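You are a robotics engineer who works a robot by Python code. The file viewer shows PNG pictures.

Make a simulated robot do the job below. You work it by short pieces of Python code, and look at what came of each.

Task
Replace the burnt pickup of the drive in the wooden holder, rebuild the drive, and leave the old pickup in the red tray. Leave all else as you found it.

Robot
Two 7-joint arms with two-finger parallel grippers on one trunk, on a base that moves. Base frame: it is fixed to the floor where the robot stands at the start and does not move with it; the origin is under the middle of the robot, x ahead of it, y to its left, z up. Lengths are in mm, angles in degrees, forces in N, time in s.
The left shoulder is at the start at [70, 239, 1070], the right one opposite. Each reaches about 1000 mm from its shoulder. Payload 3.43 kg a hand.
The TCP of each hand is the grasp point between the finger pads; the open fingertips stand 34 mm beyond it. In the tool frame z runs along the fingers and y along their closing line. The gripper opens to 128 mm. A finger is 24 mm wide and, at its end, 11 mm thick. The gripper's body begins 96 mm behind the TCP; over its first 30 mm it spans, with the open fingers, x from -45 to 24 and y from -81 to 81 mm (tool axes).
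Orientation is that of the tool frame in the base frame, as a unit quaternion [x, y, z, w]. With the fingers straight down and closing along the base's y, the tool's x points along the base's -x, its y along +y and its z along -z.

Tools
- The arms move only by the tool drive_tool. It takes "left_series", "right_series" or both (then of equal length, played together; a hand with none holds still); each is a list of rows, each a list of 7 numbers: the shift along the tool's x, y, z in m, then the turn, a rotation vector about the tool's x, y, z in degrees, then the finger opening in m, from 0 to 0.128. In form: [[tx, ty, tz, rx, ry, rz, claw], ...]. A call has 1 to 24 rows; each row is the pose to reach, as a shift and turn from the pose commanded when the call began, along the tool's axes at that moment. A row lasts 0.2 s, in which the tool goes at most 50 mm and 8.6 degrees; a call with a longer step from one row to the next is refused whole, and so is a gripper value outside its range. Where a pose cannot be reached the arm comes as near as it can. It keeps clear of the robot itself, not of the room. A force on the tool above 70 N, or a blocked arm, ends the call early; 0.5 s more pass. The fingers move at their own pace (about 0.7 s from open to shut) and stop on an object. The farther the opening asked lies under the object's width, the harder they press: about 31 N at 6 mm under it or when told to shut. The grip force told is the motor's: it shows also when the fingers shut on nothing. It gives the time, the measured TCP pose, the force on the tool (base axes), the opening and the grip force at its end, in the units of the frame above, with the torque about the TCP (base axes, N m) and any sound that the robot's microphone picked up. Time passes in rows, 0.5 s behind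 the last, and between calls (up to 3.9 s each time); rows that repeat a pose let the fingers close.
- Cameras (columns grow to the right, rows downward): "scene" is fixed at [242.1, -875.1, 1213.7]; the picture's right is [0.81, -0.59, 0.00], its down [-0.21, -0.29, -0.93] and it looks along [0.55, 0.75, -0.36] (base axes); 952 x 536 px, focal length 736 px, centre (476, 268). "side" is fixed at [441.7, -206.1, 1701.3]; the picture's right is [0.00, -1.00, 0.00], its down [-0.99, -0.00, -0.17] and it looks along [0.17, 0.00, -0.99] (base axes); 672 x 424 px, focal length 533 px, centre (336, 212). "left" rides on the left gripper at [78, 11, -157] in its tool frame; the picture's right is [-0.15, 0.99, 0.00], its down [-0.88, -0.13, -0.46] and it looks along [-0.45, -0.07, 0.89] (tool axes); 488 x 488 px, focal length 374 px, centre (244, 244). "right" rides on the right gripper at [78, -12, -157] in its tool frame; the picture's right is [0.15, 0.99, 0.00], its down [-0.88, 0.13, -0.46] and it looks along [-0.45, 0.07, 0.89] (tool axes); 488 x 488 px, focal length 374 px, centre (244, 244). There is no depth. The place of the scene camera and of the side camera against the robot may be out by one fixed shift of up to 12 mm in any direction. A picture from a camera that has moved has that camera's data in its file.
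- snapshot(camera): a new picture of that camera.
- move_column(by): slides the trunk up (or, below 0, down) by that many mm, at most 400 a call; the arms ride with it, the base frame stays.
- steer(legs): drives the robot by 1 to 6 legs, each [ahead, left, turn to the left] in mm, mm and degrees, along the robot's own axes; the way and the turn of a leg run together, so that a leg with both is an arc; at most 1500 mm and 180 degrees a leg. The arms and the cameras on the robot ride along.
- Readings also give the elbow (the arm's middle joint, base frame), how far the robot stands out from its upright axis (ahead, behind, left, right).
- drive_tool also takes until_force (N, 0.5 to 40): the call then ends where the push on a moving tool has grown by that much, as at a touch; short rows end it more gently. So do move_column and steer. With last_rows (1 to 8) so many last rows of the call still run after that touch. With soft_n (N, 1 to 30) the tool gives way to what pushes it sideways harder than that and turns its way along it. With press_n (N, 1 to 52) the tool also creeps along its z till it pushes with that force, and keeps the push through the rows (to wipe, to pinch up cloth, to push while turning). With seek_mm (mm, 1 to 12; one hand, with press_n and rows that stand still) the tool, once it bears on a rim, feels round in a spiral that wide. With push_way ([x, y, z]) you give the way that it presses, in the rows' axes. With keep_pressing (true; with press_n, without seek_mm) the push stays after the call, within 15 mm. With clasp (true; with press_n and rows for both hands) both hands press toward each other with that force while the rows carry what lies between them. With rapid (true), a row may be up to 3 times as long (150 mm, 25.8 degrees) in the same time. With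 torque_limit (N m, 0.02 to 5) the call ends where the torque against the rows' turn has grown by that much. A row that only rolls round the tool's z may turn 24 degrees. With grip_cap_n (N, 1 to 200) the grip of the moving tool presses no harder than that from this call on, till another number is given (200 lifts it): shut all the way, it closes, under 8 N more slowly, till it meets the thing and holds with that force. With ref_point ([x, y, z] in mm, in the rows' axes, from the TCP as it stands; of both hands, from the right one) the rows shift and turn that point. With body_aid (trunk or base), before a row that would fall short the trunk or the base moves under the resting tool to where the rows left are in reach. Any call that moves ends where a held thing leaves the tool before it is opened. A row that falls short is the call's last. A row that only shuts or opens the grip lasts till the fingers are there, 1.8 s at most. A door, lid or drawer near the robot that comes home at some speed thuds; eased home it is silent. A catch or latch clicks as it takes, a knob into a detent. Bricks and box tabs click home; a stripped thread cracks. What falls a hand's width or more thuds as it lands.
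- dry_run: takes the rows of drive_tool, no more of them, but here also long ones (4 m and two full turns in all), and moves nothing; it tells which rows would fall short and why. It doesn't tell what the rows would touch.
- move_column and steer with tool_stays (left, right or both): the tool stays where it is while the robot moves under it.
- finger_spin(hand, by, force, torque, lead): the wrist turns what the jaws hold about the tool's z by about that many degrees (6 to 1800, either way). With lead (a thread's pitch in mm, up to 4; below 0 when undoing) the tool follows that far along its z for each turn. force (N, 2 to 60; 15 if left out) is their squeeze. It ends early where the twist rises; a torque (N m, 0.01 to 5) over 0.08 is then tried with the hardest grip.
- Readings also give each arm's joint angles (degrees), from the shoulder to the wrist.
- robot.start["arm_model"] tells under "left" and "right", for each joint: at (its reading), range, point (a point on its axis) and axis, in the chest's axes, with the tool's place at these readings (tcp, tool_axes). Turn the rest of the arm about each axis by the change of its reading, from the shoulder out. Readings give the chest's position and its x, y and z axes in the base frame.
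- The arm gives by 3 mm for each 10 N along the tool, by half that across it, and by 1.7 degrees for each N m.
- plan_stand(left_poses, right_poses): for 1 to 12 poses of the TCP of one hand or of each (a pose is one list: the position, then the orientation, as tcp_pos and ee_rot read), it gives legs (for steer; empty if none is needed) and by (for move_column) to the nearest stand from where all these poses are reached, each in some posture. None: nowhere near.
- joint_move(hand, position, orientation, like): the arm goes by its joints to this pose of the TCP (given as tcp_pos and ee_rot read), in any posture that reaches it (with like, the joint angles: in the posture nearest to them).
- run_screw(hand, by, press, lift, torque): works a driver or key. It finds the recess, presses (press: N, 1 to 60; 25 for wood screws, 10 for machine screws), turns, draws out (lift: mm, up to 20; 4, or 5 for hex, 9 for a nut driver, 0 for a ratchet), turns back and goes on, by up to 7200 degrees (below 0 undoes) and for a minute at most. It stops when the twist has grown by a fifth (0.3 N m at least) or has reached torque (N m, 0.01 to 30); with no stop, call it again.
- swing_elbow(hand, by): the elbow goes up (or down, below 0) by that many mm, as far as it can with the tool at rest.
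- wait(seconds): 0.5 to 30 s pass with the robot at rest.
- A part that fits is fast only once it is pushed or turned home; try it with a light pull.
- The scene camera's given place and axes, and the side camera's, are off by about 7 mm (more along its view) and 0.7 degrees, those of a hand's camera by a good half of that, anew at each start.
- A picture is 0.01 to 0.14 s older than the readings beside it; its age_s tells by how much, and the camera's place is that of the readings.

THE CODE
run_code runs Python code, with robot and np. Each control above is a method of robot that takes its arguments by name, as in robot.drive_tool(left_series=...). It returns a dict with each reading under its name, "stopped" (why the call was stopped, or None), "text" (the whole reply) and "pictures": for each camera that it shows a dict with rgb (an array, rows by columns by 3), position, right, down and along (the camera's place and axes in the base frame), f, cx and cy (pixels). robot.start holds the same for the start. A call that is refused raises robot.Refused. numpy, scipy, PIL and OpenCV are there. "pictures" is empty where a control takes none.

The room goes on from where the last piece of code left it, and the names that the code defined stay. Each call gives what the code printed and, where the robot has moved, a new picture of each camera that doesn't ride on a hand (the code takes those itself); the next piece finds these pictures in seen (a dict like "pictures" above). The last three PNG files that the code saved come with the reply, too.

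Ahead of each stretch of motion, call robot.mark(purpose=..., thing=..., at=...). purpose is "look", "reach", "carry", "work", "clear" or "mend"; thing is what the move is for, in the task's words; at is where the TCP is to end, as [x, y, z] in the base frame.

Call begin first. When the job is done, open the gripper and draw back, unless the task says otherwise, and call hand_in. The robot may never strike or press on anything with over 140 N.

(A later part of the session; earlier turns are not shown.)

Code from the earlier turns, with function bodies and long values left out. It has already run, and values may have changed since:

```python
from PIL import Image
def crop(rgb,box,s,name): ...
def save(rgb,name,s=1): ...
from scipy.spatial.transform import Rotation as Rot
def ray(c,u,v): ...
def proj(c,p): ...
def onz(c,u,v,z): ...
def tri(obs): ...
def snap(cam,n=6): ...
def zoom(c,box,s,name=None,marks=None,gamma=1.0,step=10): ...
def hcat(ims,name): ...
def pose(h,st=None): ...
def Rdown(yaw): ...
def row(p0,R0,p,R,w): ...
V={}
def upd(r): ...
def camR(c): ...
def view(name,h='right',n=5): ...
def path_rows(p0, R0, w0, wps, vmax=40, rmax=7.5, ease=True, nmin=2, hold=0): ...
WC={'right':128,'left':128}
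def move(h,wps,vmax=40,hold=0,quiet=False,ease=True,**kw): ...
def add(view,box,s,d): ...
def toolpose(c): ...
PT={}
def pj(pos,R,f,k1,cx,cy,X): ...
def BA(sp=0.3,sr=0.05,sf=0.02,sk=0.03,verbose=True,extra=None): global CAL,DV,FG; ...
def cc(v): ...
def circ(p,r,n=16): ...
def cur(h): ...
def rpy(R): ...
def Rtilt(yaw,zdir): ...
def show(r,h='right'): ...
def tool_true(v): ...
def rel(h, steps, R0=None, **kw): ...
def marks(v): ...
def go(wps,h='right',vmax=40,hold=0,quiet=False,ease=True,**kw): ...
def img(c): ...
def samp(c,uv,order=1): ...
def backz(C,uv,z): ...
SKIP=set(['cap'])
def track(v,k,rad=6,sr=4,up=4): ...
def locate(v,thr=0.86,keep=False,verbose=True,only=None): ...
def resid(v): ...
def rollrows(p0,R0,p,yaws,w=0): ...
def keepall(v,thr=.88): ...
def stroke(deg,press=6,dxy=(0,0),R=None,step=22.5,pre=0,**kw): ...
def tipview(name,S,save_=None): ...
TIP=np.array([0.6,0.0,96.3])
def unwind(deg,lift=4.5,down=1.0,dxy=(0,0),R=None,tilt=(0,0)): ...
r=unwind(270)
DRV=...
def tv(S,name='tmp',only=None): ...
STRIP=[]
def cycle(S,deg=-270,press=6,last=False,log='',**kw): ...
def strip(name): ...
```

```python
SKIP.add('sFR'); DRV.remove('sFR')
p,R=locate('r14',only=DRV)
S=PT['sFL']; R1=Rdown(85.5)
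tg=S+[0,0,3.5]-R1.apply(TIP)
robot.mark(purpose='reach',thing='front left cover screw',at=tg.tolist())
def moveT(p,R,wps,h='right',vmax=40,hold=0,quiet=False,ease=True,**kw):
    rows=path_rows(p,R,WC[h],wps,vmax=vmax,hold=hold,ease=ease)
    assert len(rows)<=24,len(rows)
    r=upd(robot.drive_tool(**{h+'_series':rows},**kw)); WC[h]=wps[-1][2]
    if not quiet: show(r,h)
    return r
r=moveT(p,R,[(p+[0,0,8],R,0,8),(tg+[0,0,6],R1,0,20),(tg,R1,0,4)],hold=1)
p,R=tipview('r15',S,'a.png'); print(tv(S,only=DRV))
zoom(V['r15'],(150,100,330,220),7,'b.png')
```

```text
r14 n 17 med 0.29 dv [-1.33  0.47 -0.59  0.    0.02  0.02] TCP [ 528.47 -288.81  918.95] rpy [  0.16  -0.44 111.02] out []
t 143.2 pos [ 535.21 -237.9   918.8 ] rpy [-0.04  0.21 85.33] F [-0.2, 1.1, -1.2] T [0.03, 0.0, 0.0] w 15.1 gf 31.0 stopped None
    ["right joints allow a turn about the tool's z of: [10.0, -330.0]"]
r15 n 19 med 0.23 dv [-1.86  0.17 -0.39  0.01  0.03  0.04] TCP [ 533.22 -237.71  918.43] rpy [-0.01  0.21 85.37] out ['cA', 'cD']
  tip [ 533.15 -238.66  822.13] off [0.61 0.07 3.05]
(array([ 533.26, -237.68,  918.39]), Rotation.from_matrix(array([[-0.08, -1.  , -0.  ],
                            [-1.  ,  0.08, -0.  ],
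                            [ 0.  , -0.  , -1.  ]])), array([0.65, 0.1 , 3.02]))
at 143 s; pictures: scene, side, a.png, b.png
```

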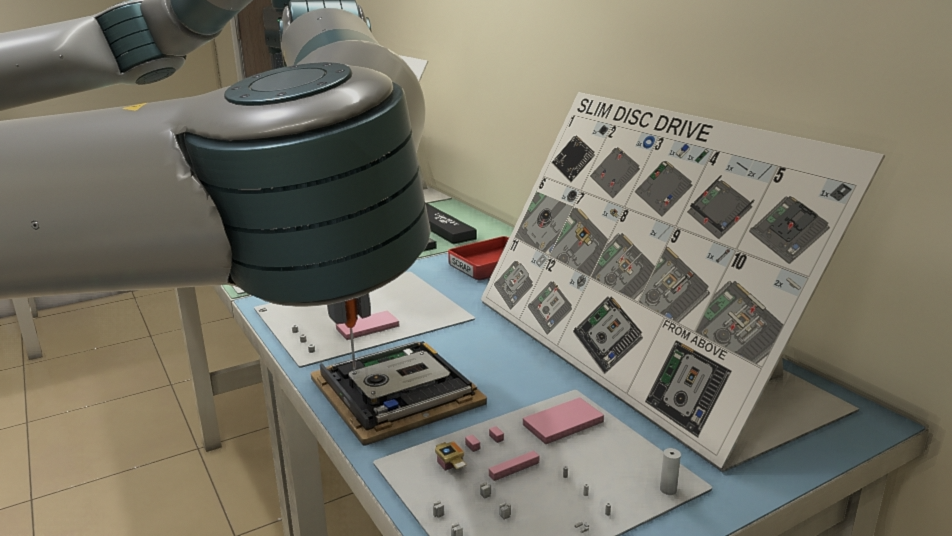

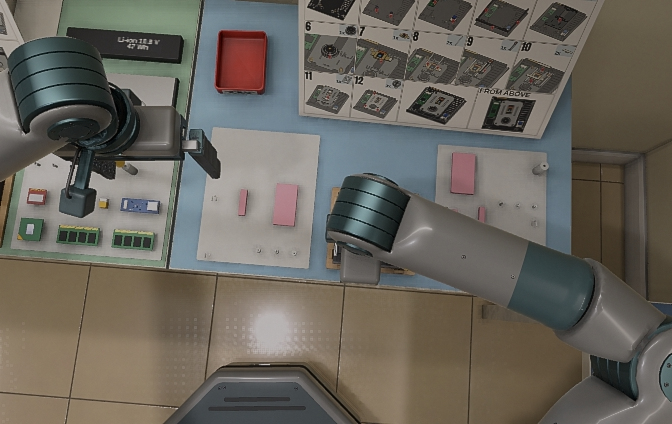

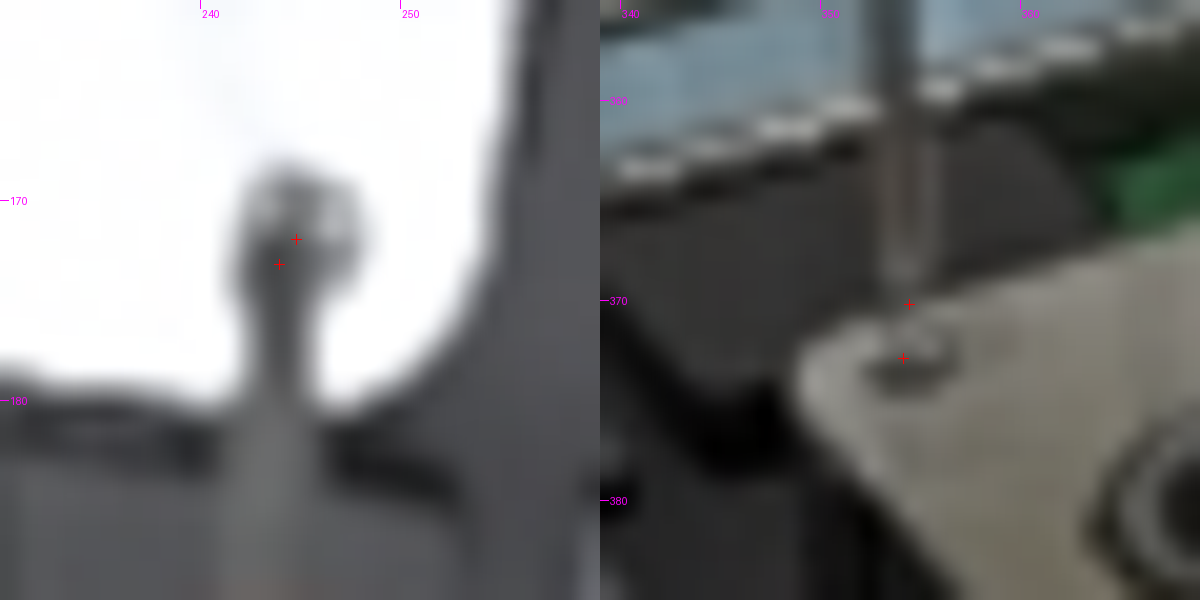

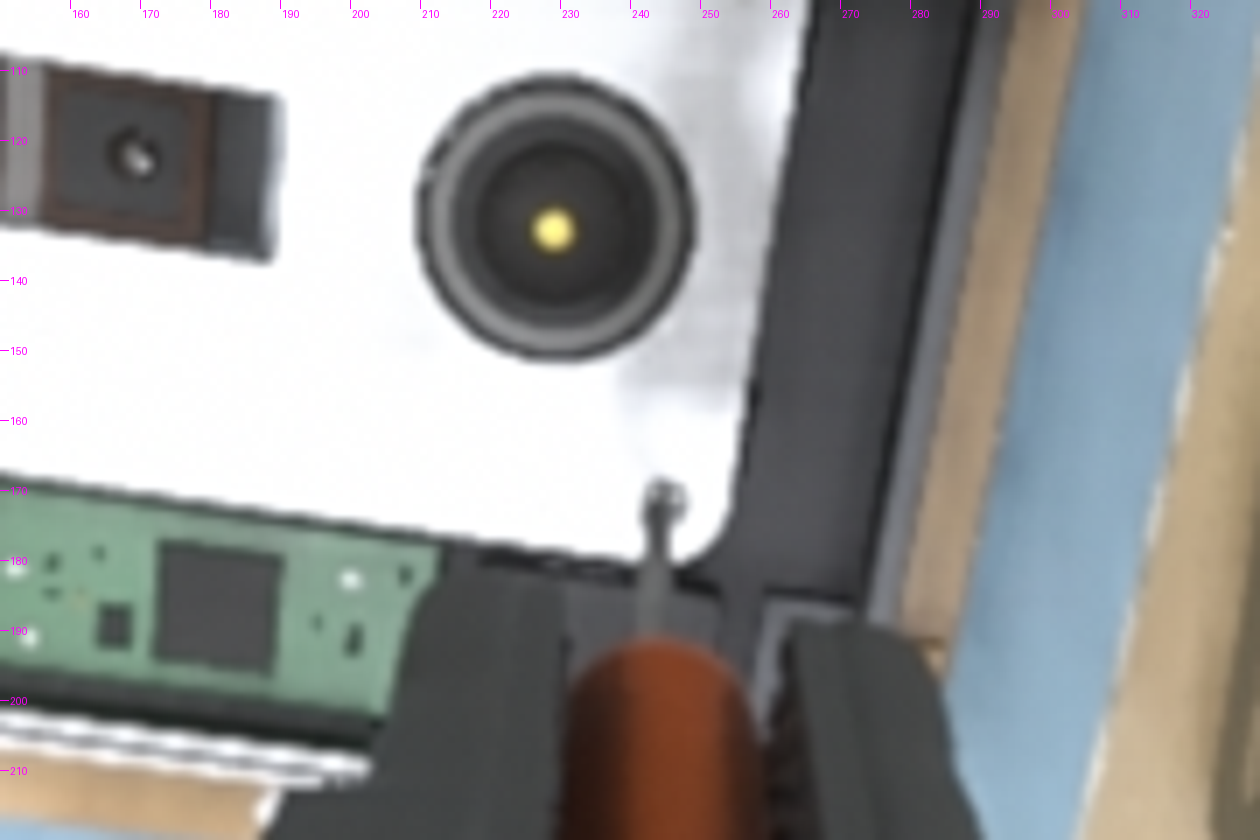

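```python
robot.mark(purpose='work',thing='undo front left cover screw',at=[532.6,-238.2,916])
p,R,o=tv(S,only=DRV)
sh=R.inv().apply([-o[0],-o[1],0])/1000
rows=[[sh[0],sh[1],0.0005,0,0,0,0]]+[[sh[0],sh[1],0.002,0,0,0,0]]*3+[[sh[0],sh[1],0.002,0,0,-5*(i+1),0] for i in range(9)]
r=upd(robot.drive_tool(right_series=rows,press_n=10,torque_limit=0.06)); show(r)
p,R=tipview('r16',S,'a.png')
```

```text
t 146.7 pos [ 532.33 -237.02  915.45] rpy [  0.16   0.06 130.32] F [-1.2, -0.5, 10.3] T [-0.02, 0.07, -0.02] w 15.1 gf 31.7 stopped None
    ["right joints allow a turn about the tool's z of: [50.0, -290.0]"]
r16 n 19 med 0.47 dv [-0.2  -0.64 -1.18  0.01  0.    0.02] TCP [ 532.11 -237.65  914.28] rpy [  0.16   0.05 130.34] out ['boltL', 'olens', 'kD', 'pB']
  tip [ 532.35 -238.34  817.98] off [-0.19  0.39 -1.1 ]
at 147 s; pictures: scene, side, a.png
```

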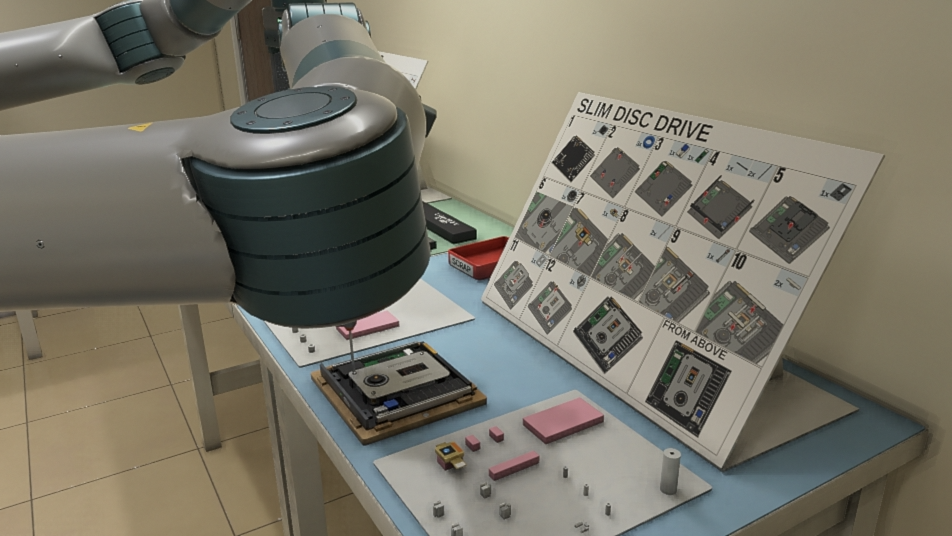

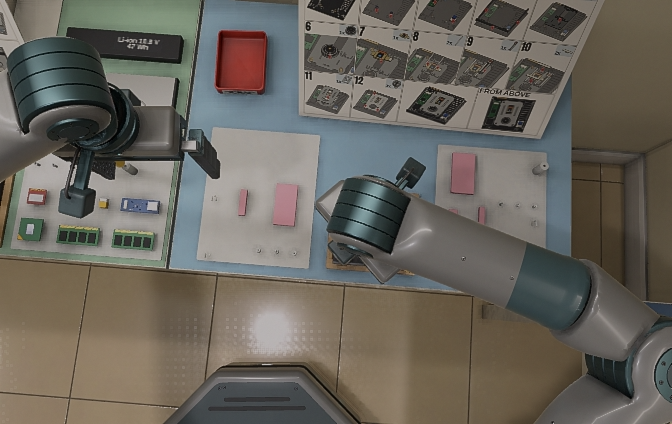

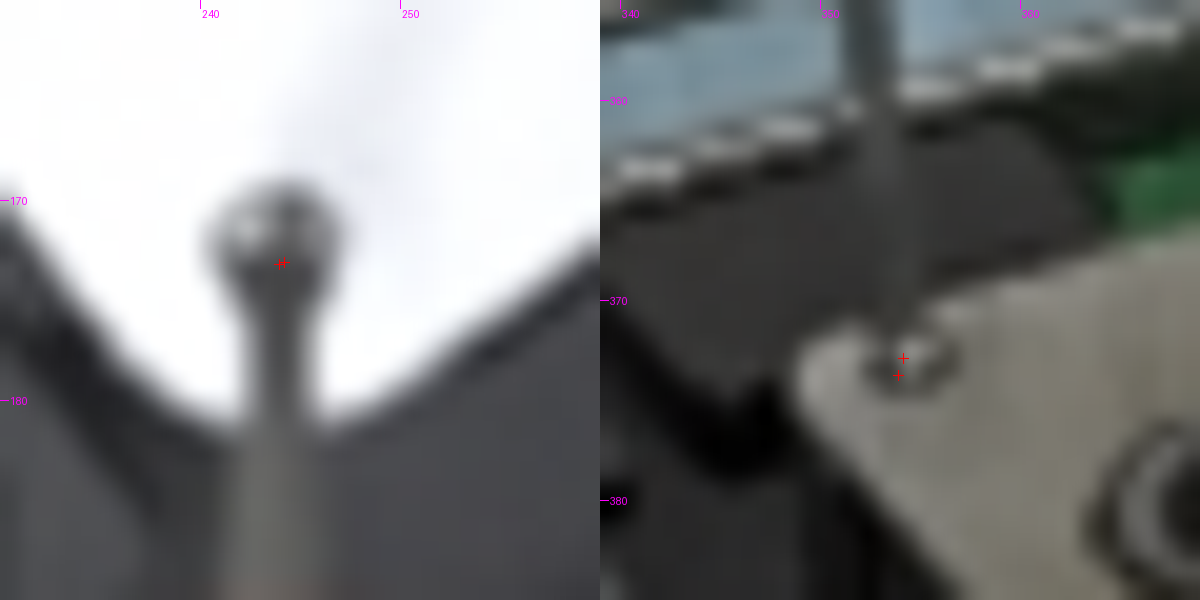

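```python
r=stroke(-225,press=6); show(r)
p,R,o=tv(S); print(o)
r=unwind(270,lift=7,down=2.5,R=R)
DRV2=[k for k in DRV if k not in('sFL','olens')]
DRV=DRV2
for i in range(5):
    if not cycle(S,log=i+1,last=(i==4)): break
strip('b.png')
p,R=tipview('r17',S,'a.png')
```

```text
t 150.1 pos [ 532.96 -237.    915.76] rpy [-0.29 -0.31 -4.52] F [-0.1, -1.2, 4.9] T [-0.04, -0.15, 0.01] w 15.1 gf 31.1 stopped None
    ["right joints allow a turn about the tool's z of: [280.0, -60.0]"]
[-0.17  1.21 -0.54]
1 start off [-0.1   0.6   0.74] end off [ 0.21  0.38 -1.9 ] F [-0.1, 0.4, 7.3] T [0.0, 0.0, 0.01] None [] t 157.6
2 start off [-0.21  0.1   0.09] end off [ 0.29  0.41 -1.6 ] F [-0.2, -1.2, 6.4] T [-0.07, -0.03, 0.01] None [] t 165.1
3 start off [-0.45  0.03  1.76] end off [ 0.13  0.44 -0.92] F [0.0, -0.2, 8.2] T [-0.01, 0.0, 0.0] None [] t 172.6
4 start off [0.17 0.43 1.92] end off [ 0.23 -0.1   0.36] F [1.2, -0.8, 6.5] T [-0.02, -0.08, 0.01] None [] t 180.2
5 start off [-0.47 -0.8   2.62] end off [-0.03  0.12  0.86] F [-1.2, -0.3, 4.4] T [0.02, 0.1, -0.01] None [] t 187.6
r17 n 8 med 0.37 dv [-1.85 -0.67 -1.07 -0.02  0.02  0.11] TCP [ 533.36 -238.32  916.21] rpy [-0.22  0.13 -4.83] out ['s1C', 's2C', 'mB']
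  tip [ 532.52 -238.61  819.91] off [-0.02  0.12  0.84]
at 188 s; pictures: scene, side, b.png, a.png
```

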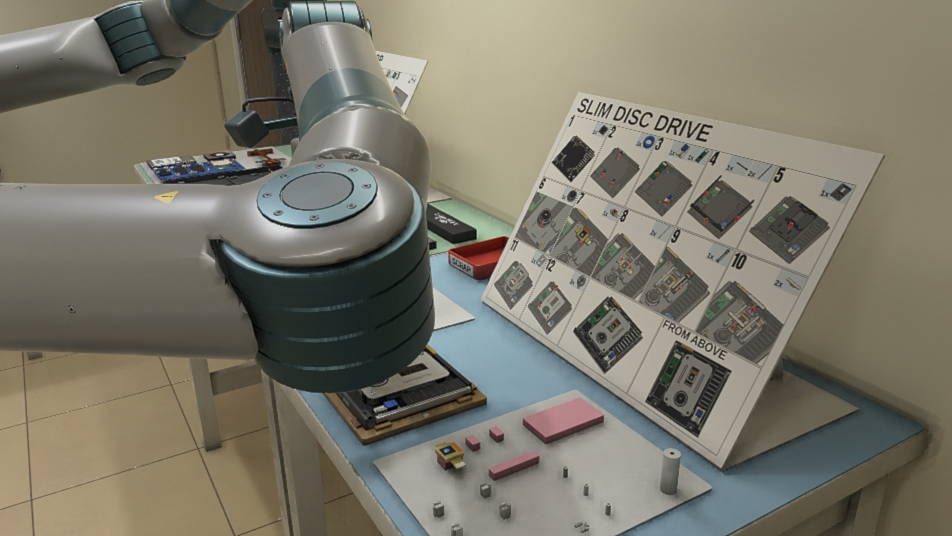

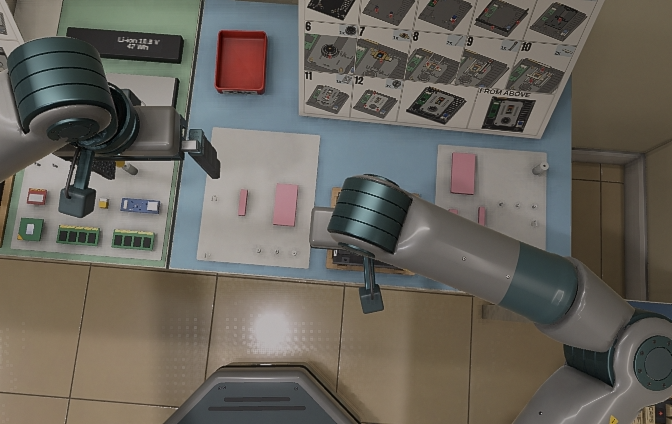

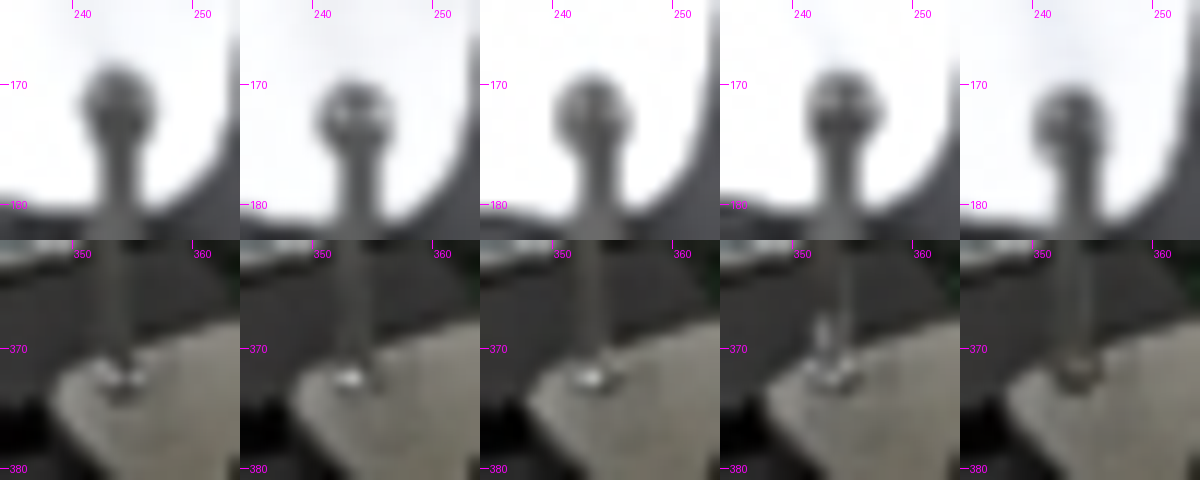

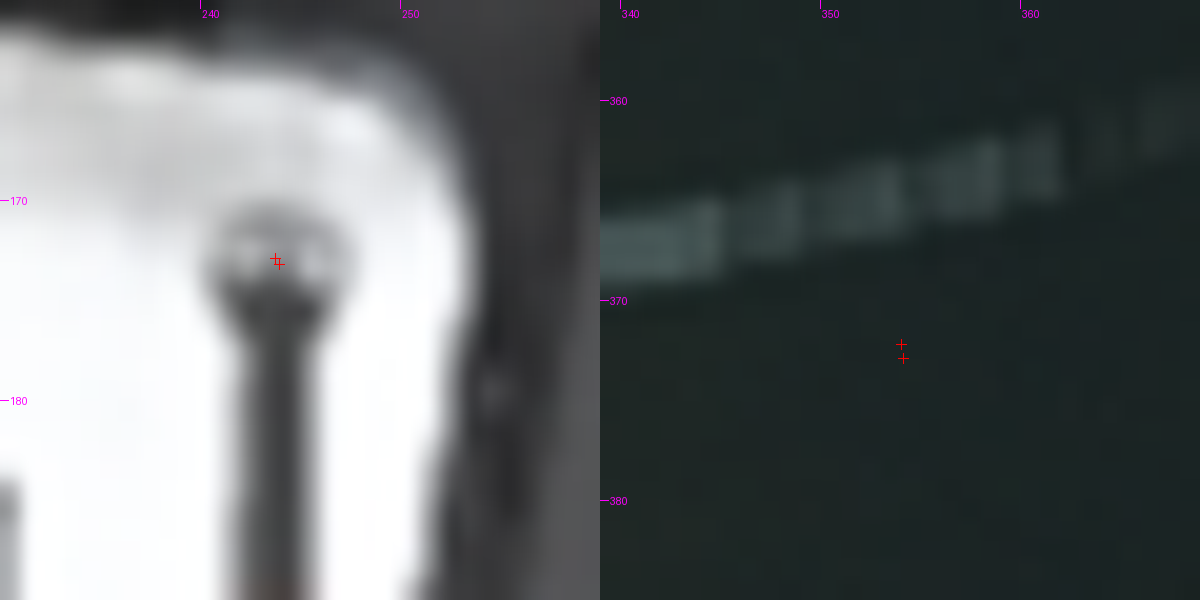

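```python
SKIP.add('sFL')
def swing(p0,R0,yaw0,yaw1,ptgt,lift=8,over=5,w=0,w0=None):
    # lift, then travel while the wrist turns, then settle down
    n=int(np.ceil(abs(yaw1-yaw0)/22.6)); n=max(n,int(np.ceil(np.linalg.norm(ptgt-p0)/30)),2)
    a=p0+[0,0,lift]; b=np.array(ptgt)+[0,0,over]
    rows=[row(p0,R0,a,R0,w)]*2
    for i in range(n):
        t=(i+1)/n; u=min(1,t*1.25); u=u*u*(3-2*u)
        rows.append(row(p0,R0,a+(b-a)*u,Rdown(yaw0+(yaw1-yaw0)*t),w))
    rows+=[row(p0,R0,b+(ptgt-b)*t,Rdown(yaw1),w) for t in(.5,1,1)]
    return rows
S=PT['sBL']; tg=S+[0,0,3.5]-Rdown(85.2).apply(TIP)
robot.mark(purpose='reach',thing='rear left cover screw',at=tg.tolist())
r=upd(robot.drive_tool(right_series=swing(p,R,-4.8,85.2-360,tg,lift=10),rapid=True)); show(r)
DRV=[k for k in DRV if k!='sBL']
p,R=tipview('r18',S,'a.png'); print(tv(S,only=DRV)[2])
zoom(V['r18'],(190,40,420,230),6,'b.png')
```

```text
t 191.2 pos [ 610.4  -244.35  917.99] rpy [-0.08  0.07 85.75] F [0.8, 0.4, 0.0] T [-0.01, -0.01, -0.01] w 15.1 gf 31.1 stopped None
    ["right joints allow a turn about the tool's z of: [20.0, -320.0]"]
r18 n 13 med 0.48 dv [-0.11  0.4   0.1   0.04  0.01  0.04] TCP [ 610.21 -243.85  918.14] rpy [-0.07  0.03 85.79] out ['boltR', 'olens', 'cA']
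  tip [ 610.28 -244.5   821.84] off [-1.95  0.89  2.75]
[-1.98  0.86  2.91]
at 191 s; pictures: scene, side, a.png, b.png
```

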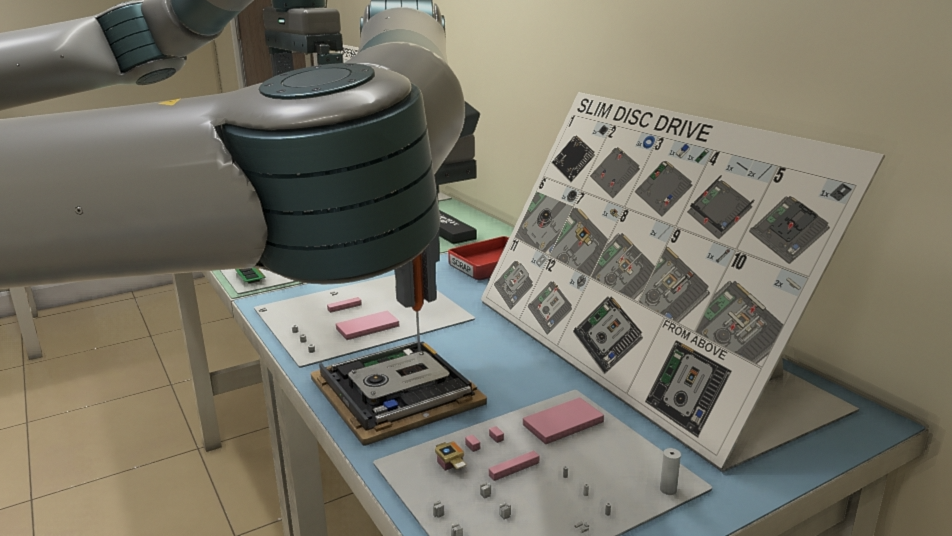

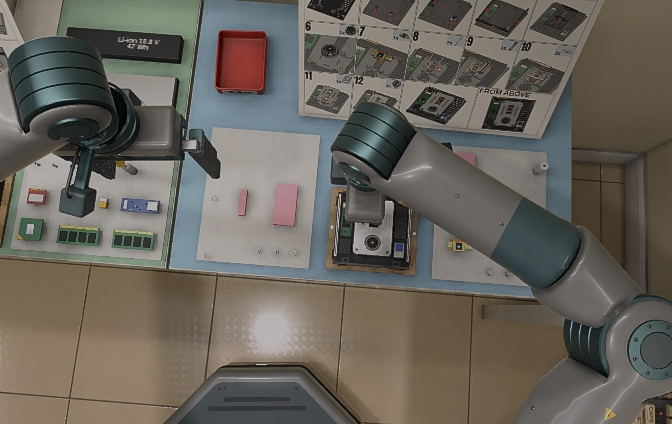

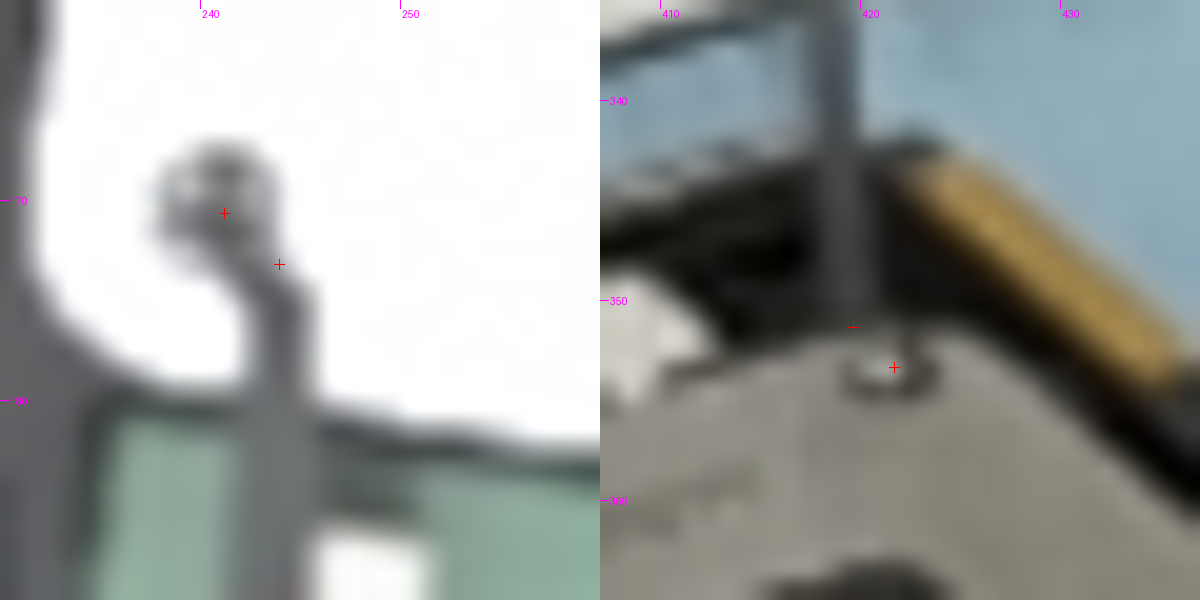

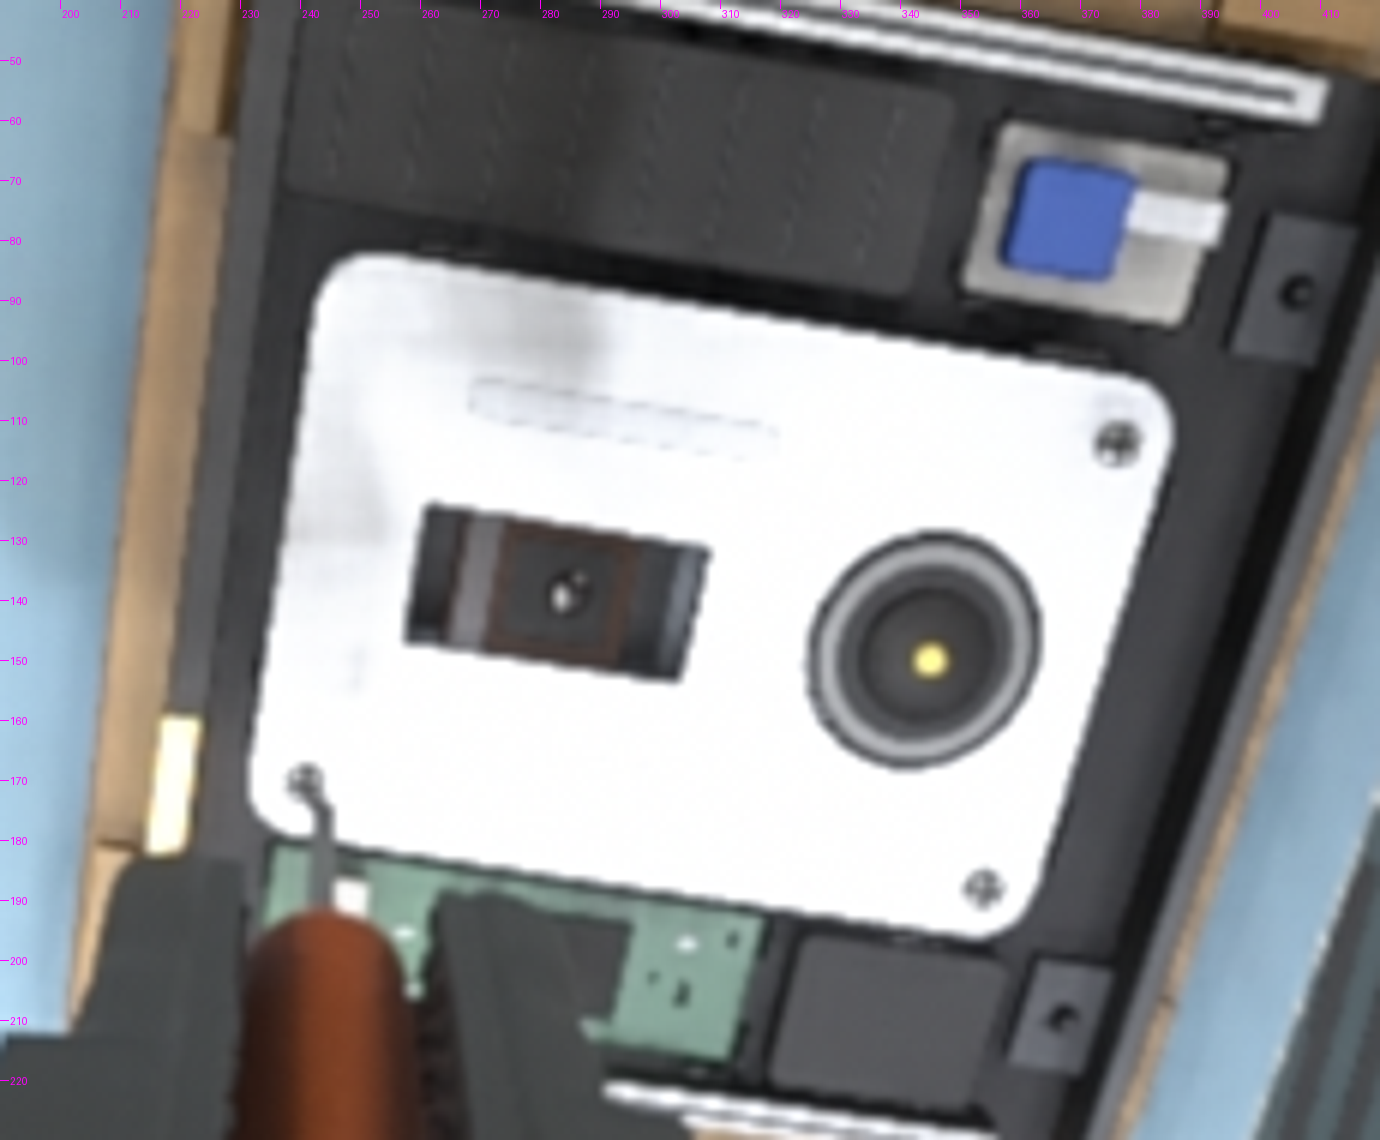

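```python
p,R=locate('r18',only=DRV)
Sx=onz(cc('r18'),240.8,170.1,819.1); o=p+R.apply(TIP)-Sx; print(Sx,o)
r=rel('right',[([-o[0],-o[1],-0.5],0)]*2,R0=R)
p,R=tipview('r19',S,'a.png'); print(tv(S,only=DRV)[2])
```

```text
r18 n 10 med 0.34 dv [-0.13  0.42  0.37  0.02  0.01  0.02] TCP [ 610.22 -243.86  918.4 ] rpy [-0.07  0.04 85.76] out ['cA']
[ 612.55 -245.75  819.1 ] [-2.26  1.2   3.  ]
t 191.7 pos [ 612.01 -244.82  916.44] rpy [ 0.02 -0.03 85.26] F [0.0, -0.5, -0.6] T [0.0, 0.01, 0.02] w 15.1 gf 31.4 stopped None
    ["right joints allow a turn about the tool's z of: [20.0, -320.0]"]
r19 n 13 med 0.53 dv [ 0.38  0.17  0.55  0.04 -0.01  0.1 ] TCP [ 612.28 -244.54  917.05] rpy [ 0.02 -0.07 85.35] out ['boltR', 'wA', 'cA']
  tip [ 612.21 -245.02  820.75] off [-0.03  0.38  1.65]
[0.06 0.21 2.23]
at 192 s; pictures: scene, side, a.png
```

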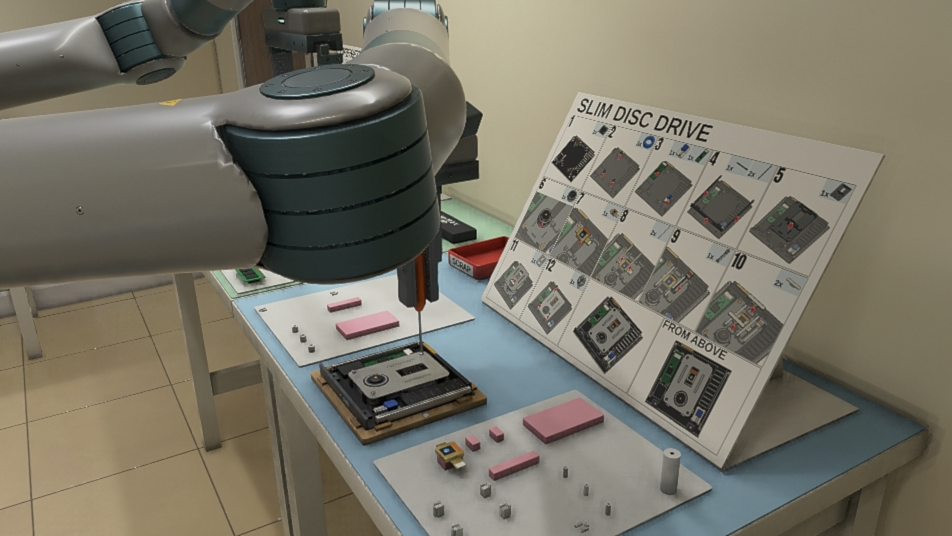

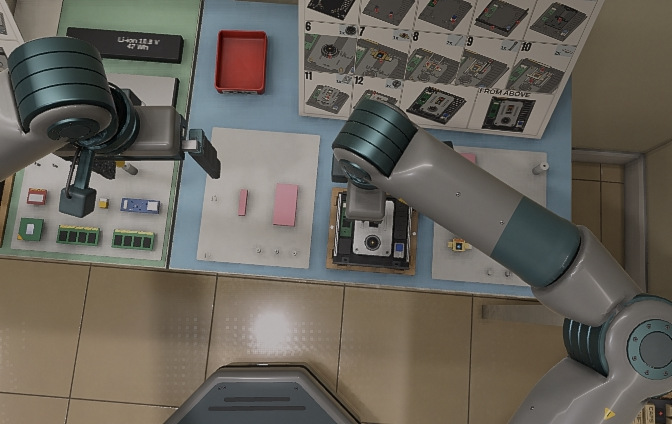

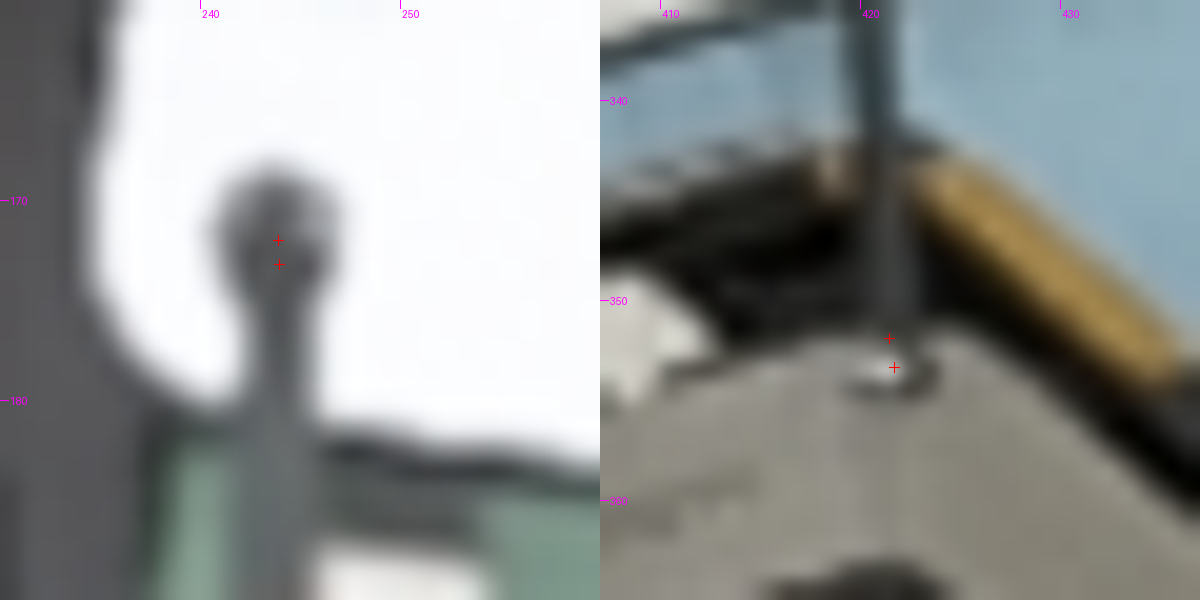

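```python
robot.mark(purpose='work',thing='undo rear left cover screw',at=[612.4,-245,916])
S=PT['sBL']+[0.2,-0.35,0]
rows=[[0.0004,0,0.0005,0,0,0,0]]+[[0.0004,0,0.0015,0,0,0,0]]*3+[[0.0004,0,0.0015,0,0,-a,0] for a in [5,12,22,45]+list(np.arange(67.5,271,22.5))]
r=upd(robot.drive_tool(right_series=rows,press_n=9)); show(r)
p,R=tipview('r20',S,'a.png'); o=p+R.apply(TIP)-S
if np.linalg.norm(o[:2])<1.2:
    r=unwind(270,lift=8,down=2.5,R=R)
    for i in range(5):
        if not cycle(S,log=i+1,last=(i==4)): break
    strip('b.png')
p,R=tipview('r21',S,'c.png')
```

```text
t 196.6 pos [ 611.03 -244.69  915.01] rpy [-0.14 -0.75 -4.86] F [0.2, -1.0, 8.3] T [-0.1, -0.01, 0.0] w 15.1 gf 31.5 stopped None
    ["right joints allow a turn about the tool's z of: [290.0, -50.0]"]
r20 n 26 med 0.38 dv [ 0.47 -0.44 -1.59  0.04 -0.06  0.05] TCP [ 611.65 -244.95  913.5 ] rpy [-0.1  -0.81 -4.81] out ['wA', 'wB']
  tip [ 612.4  -245.18  817.2 ] off [-0.04  0.57 -1.89]
1 start off [-0.57  0.19  1.05] end off [-0.01  0.71 -1.54] F [-2.6, -1.1, 4.5] T [-0.11, 0.08, -0.01] None [] t 204.2
2 start off [-0.24  0.41  1.33] end off [ 0.05  0.79 -1.52] F [-0.9, -1.7, 3.8] T [-0.15, -0.02, 0.01] None [] t 211.8
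3 start off [0.21 0.08 2.21] end off [ 0.1   0.62 -1.17] F [-0.2, 0.5, 3.5] T [0.01, 0.05, 0.03] None [] t 219.2
4 start off [-0.53  0.04  3.15] end off [-0.13  0.8   0.42] F [-0.5, 0.6, 6.5] T [-0.01, 0.04, -0.04] None [] t 226.8
5 start off [ 1.61 -0.65  3.77] end off [0.09 0.49 0.53] F [0.3, -0.8, 6.6] T [-0.15, -0.01, 0.01] None [] t 234.2
r21 n 26 med 0.42 dv [ 0.29 -1.37 -1.46  0.03 -0.05  0.21] TCP [ 612.38 -244.79  915.92] rpy [-0.27 -0.46 -4.47] out ['mC', 'wB']
  tip [ 612.52 -245.26  819.62] off [0.08 0.49 0.53]
at 234 s; pictures: scene, side, a.png, b.png, c.png
```

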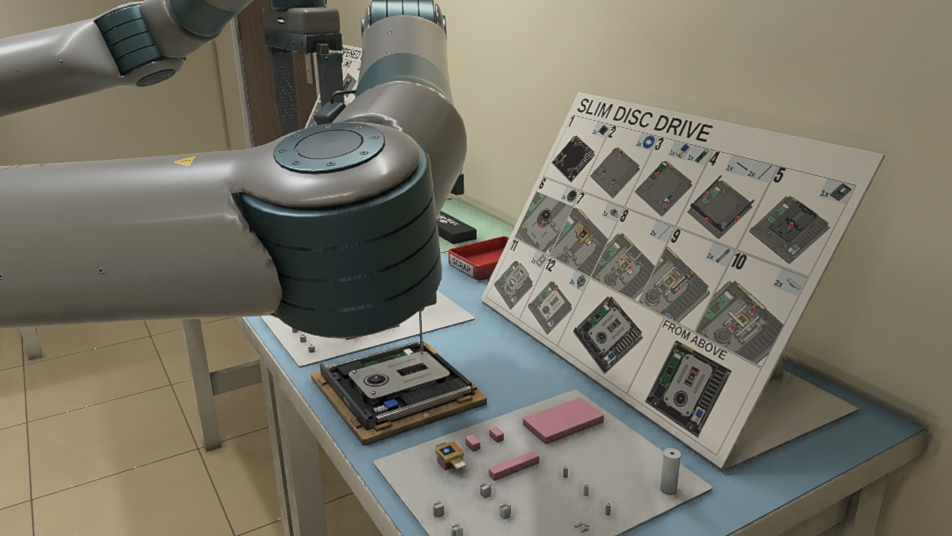

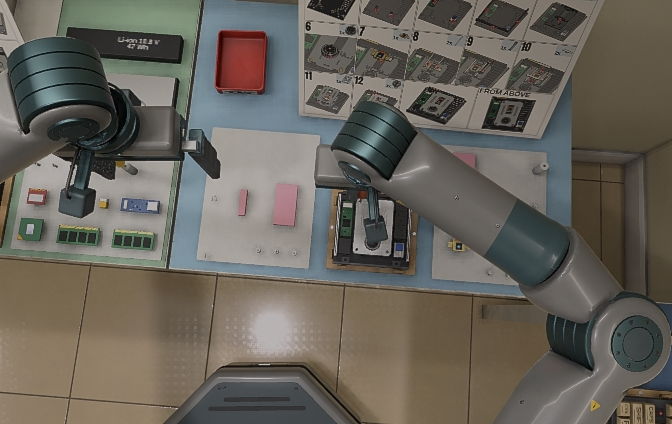

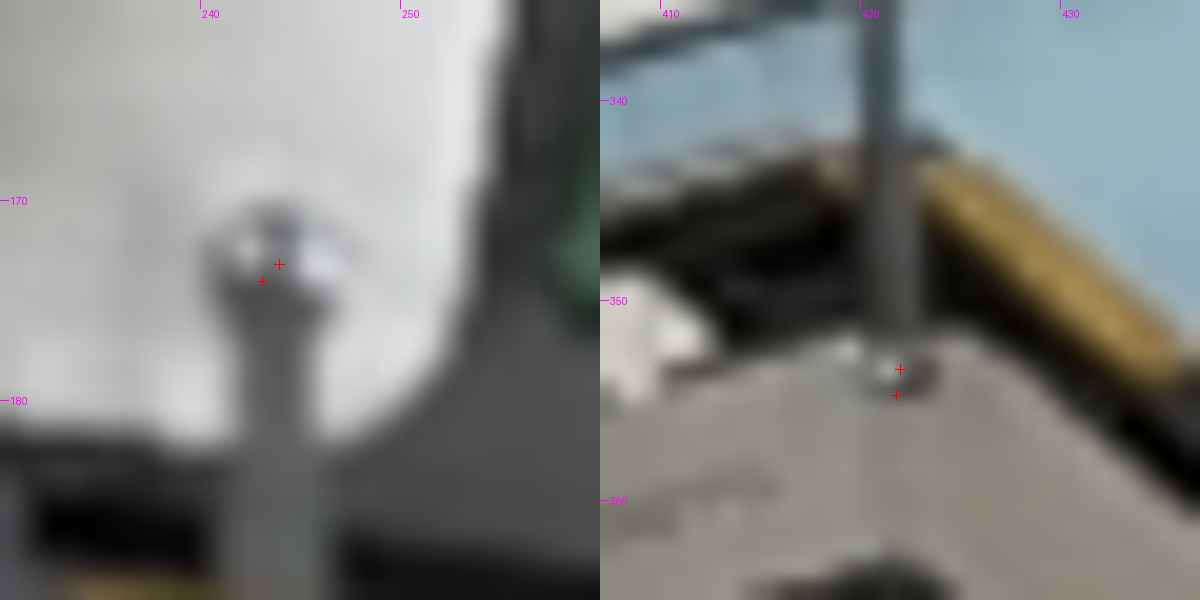

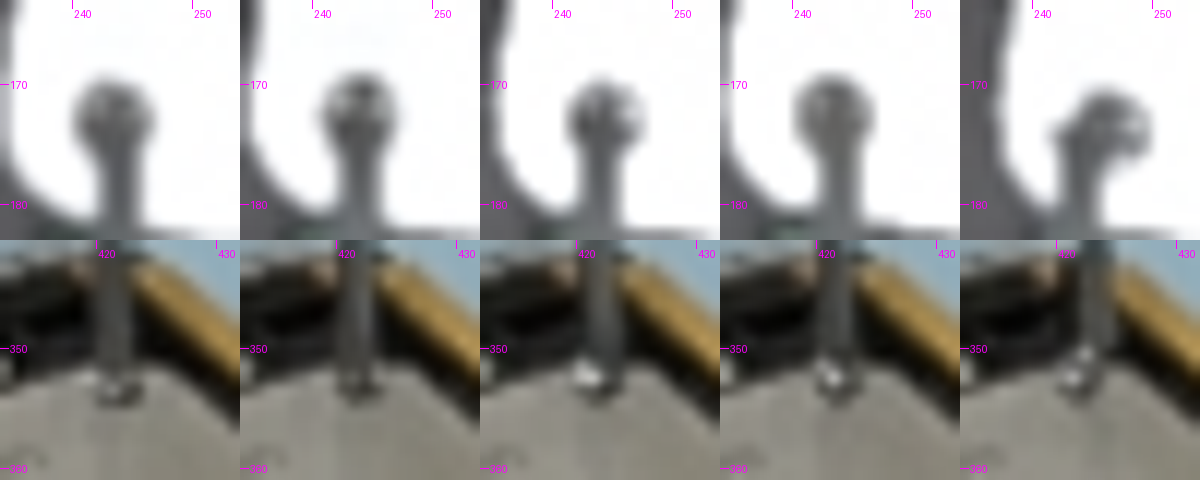

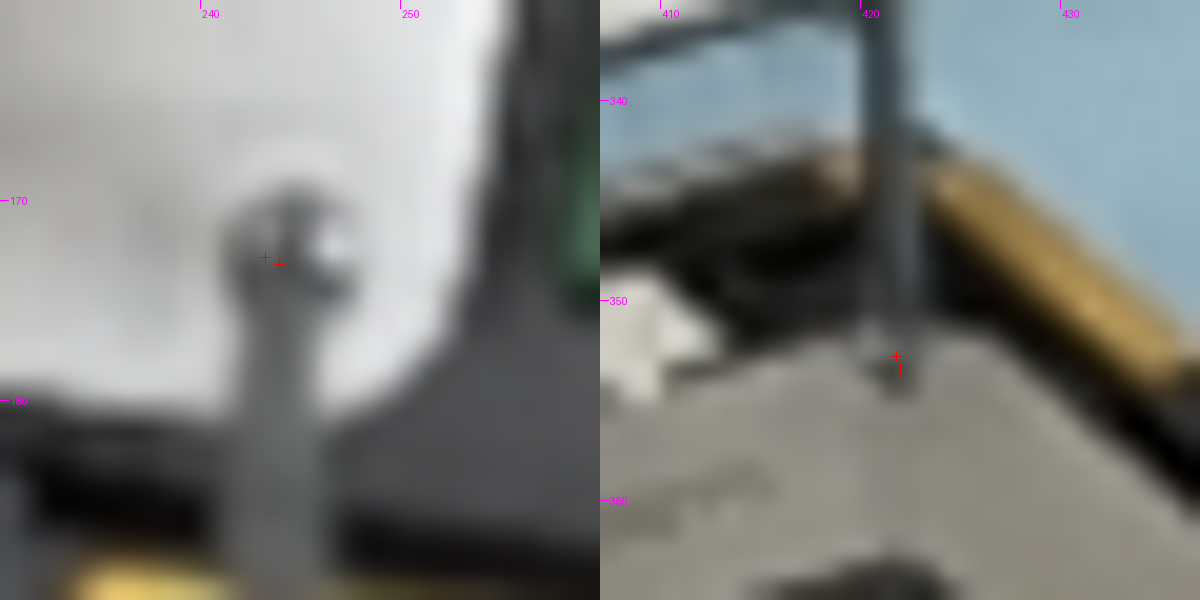

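```python
SKIP.add('sBL')
robot.mark(purpose='carry',thing='screwdriver back to its stand',at=[667.7,-548,897])
r=moveT(p,R,[(p+[0,0,14],R,0,8),([625,-330,945],Rdown(-12),0,30)],hold=1)
c=view('r22'); V['sc22']=snap('scene',5); p,R=locate('r22')
zoom(c,(220,0,440,200),6,'a.png')
hcat([zoom(V['scene'],(345,340,435,405),8),zoom(V['sc22'],(345,340,435,405),8)],'b.png')
```

```text
t 236.1 pos [ 625.18 -328.37  941.03] rpy [ -0.1    0.48 -11.99] F [0.5, -0.1, -0.6] T [0.01, 0.02, -0.03] w 15.1 gf 31.2 stopped None
    ["right joints allow a turn about the tool's z of: [290.0, -50.0]"]
r22 n 31 med 0.37 dv [ 0.17 -0.55 -0.03  0.03 -0.02  0.15] TCP [ 625.42 -328.64  941.03] rpy [ -0.07   0.47 -11.84] out ['s1C', 's1D', 'p3', 'boltL', 'cA', 'cD']
at 236 s; pictures: scene, side, a.png, b.png
```

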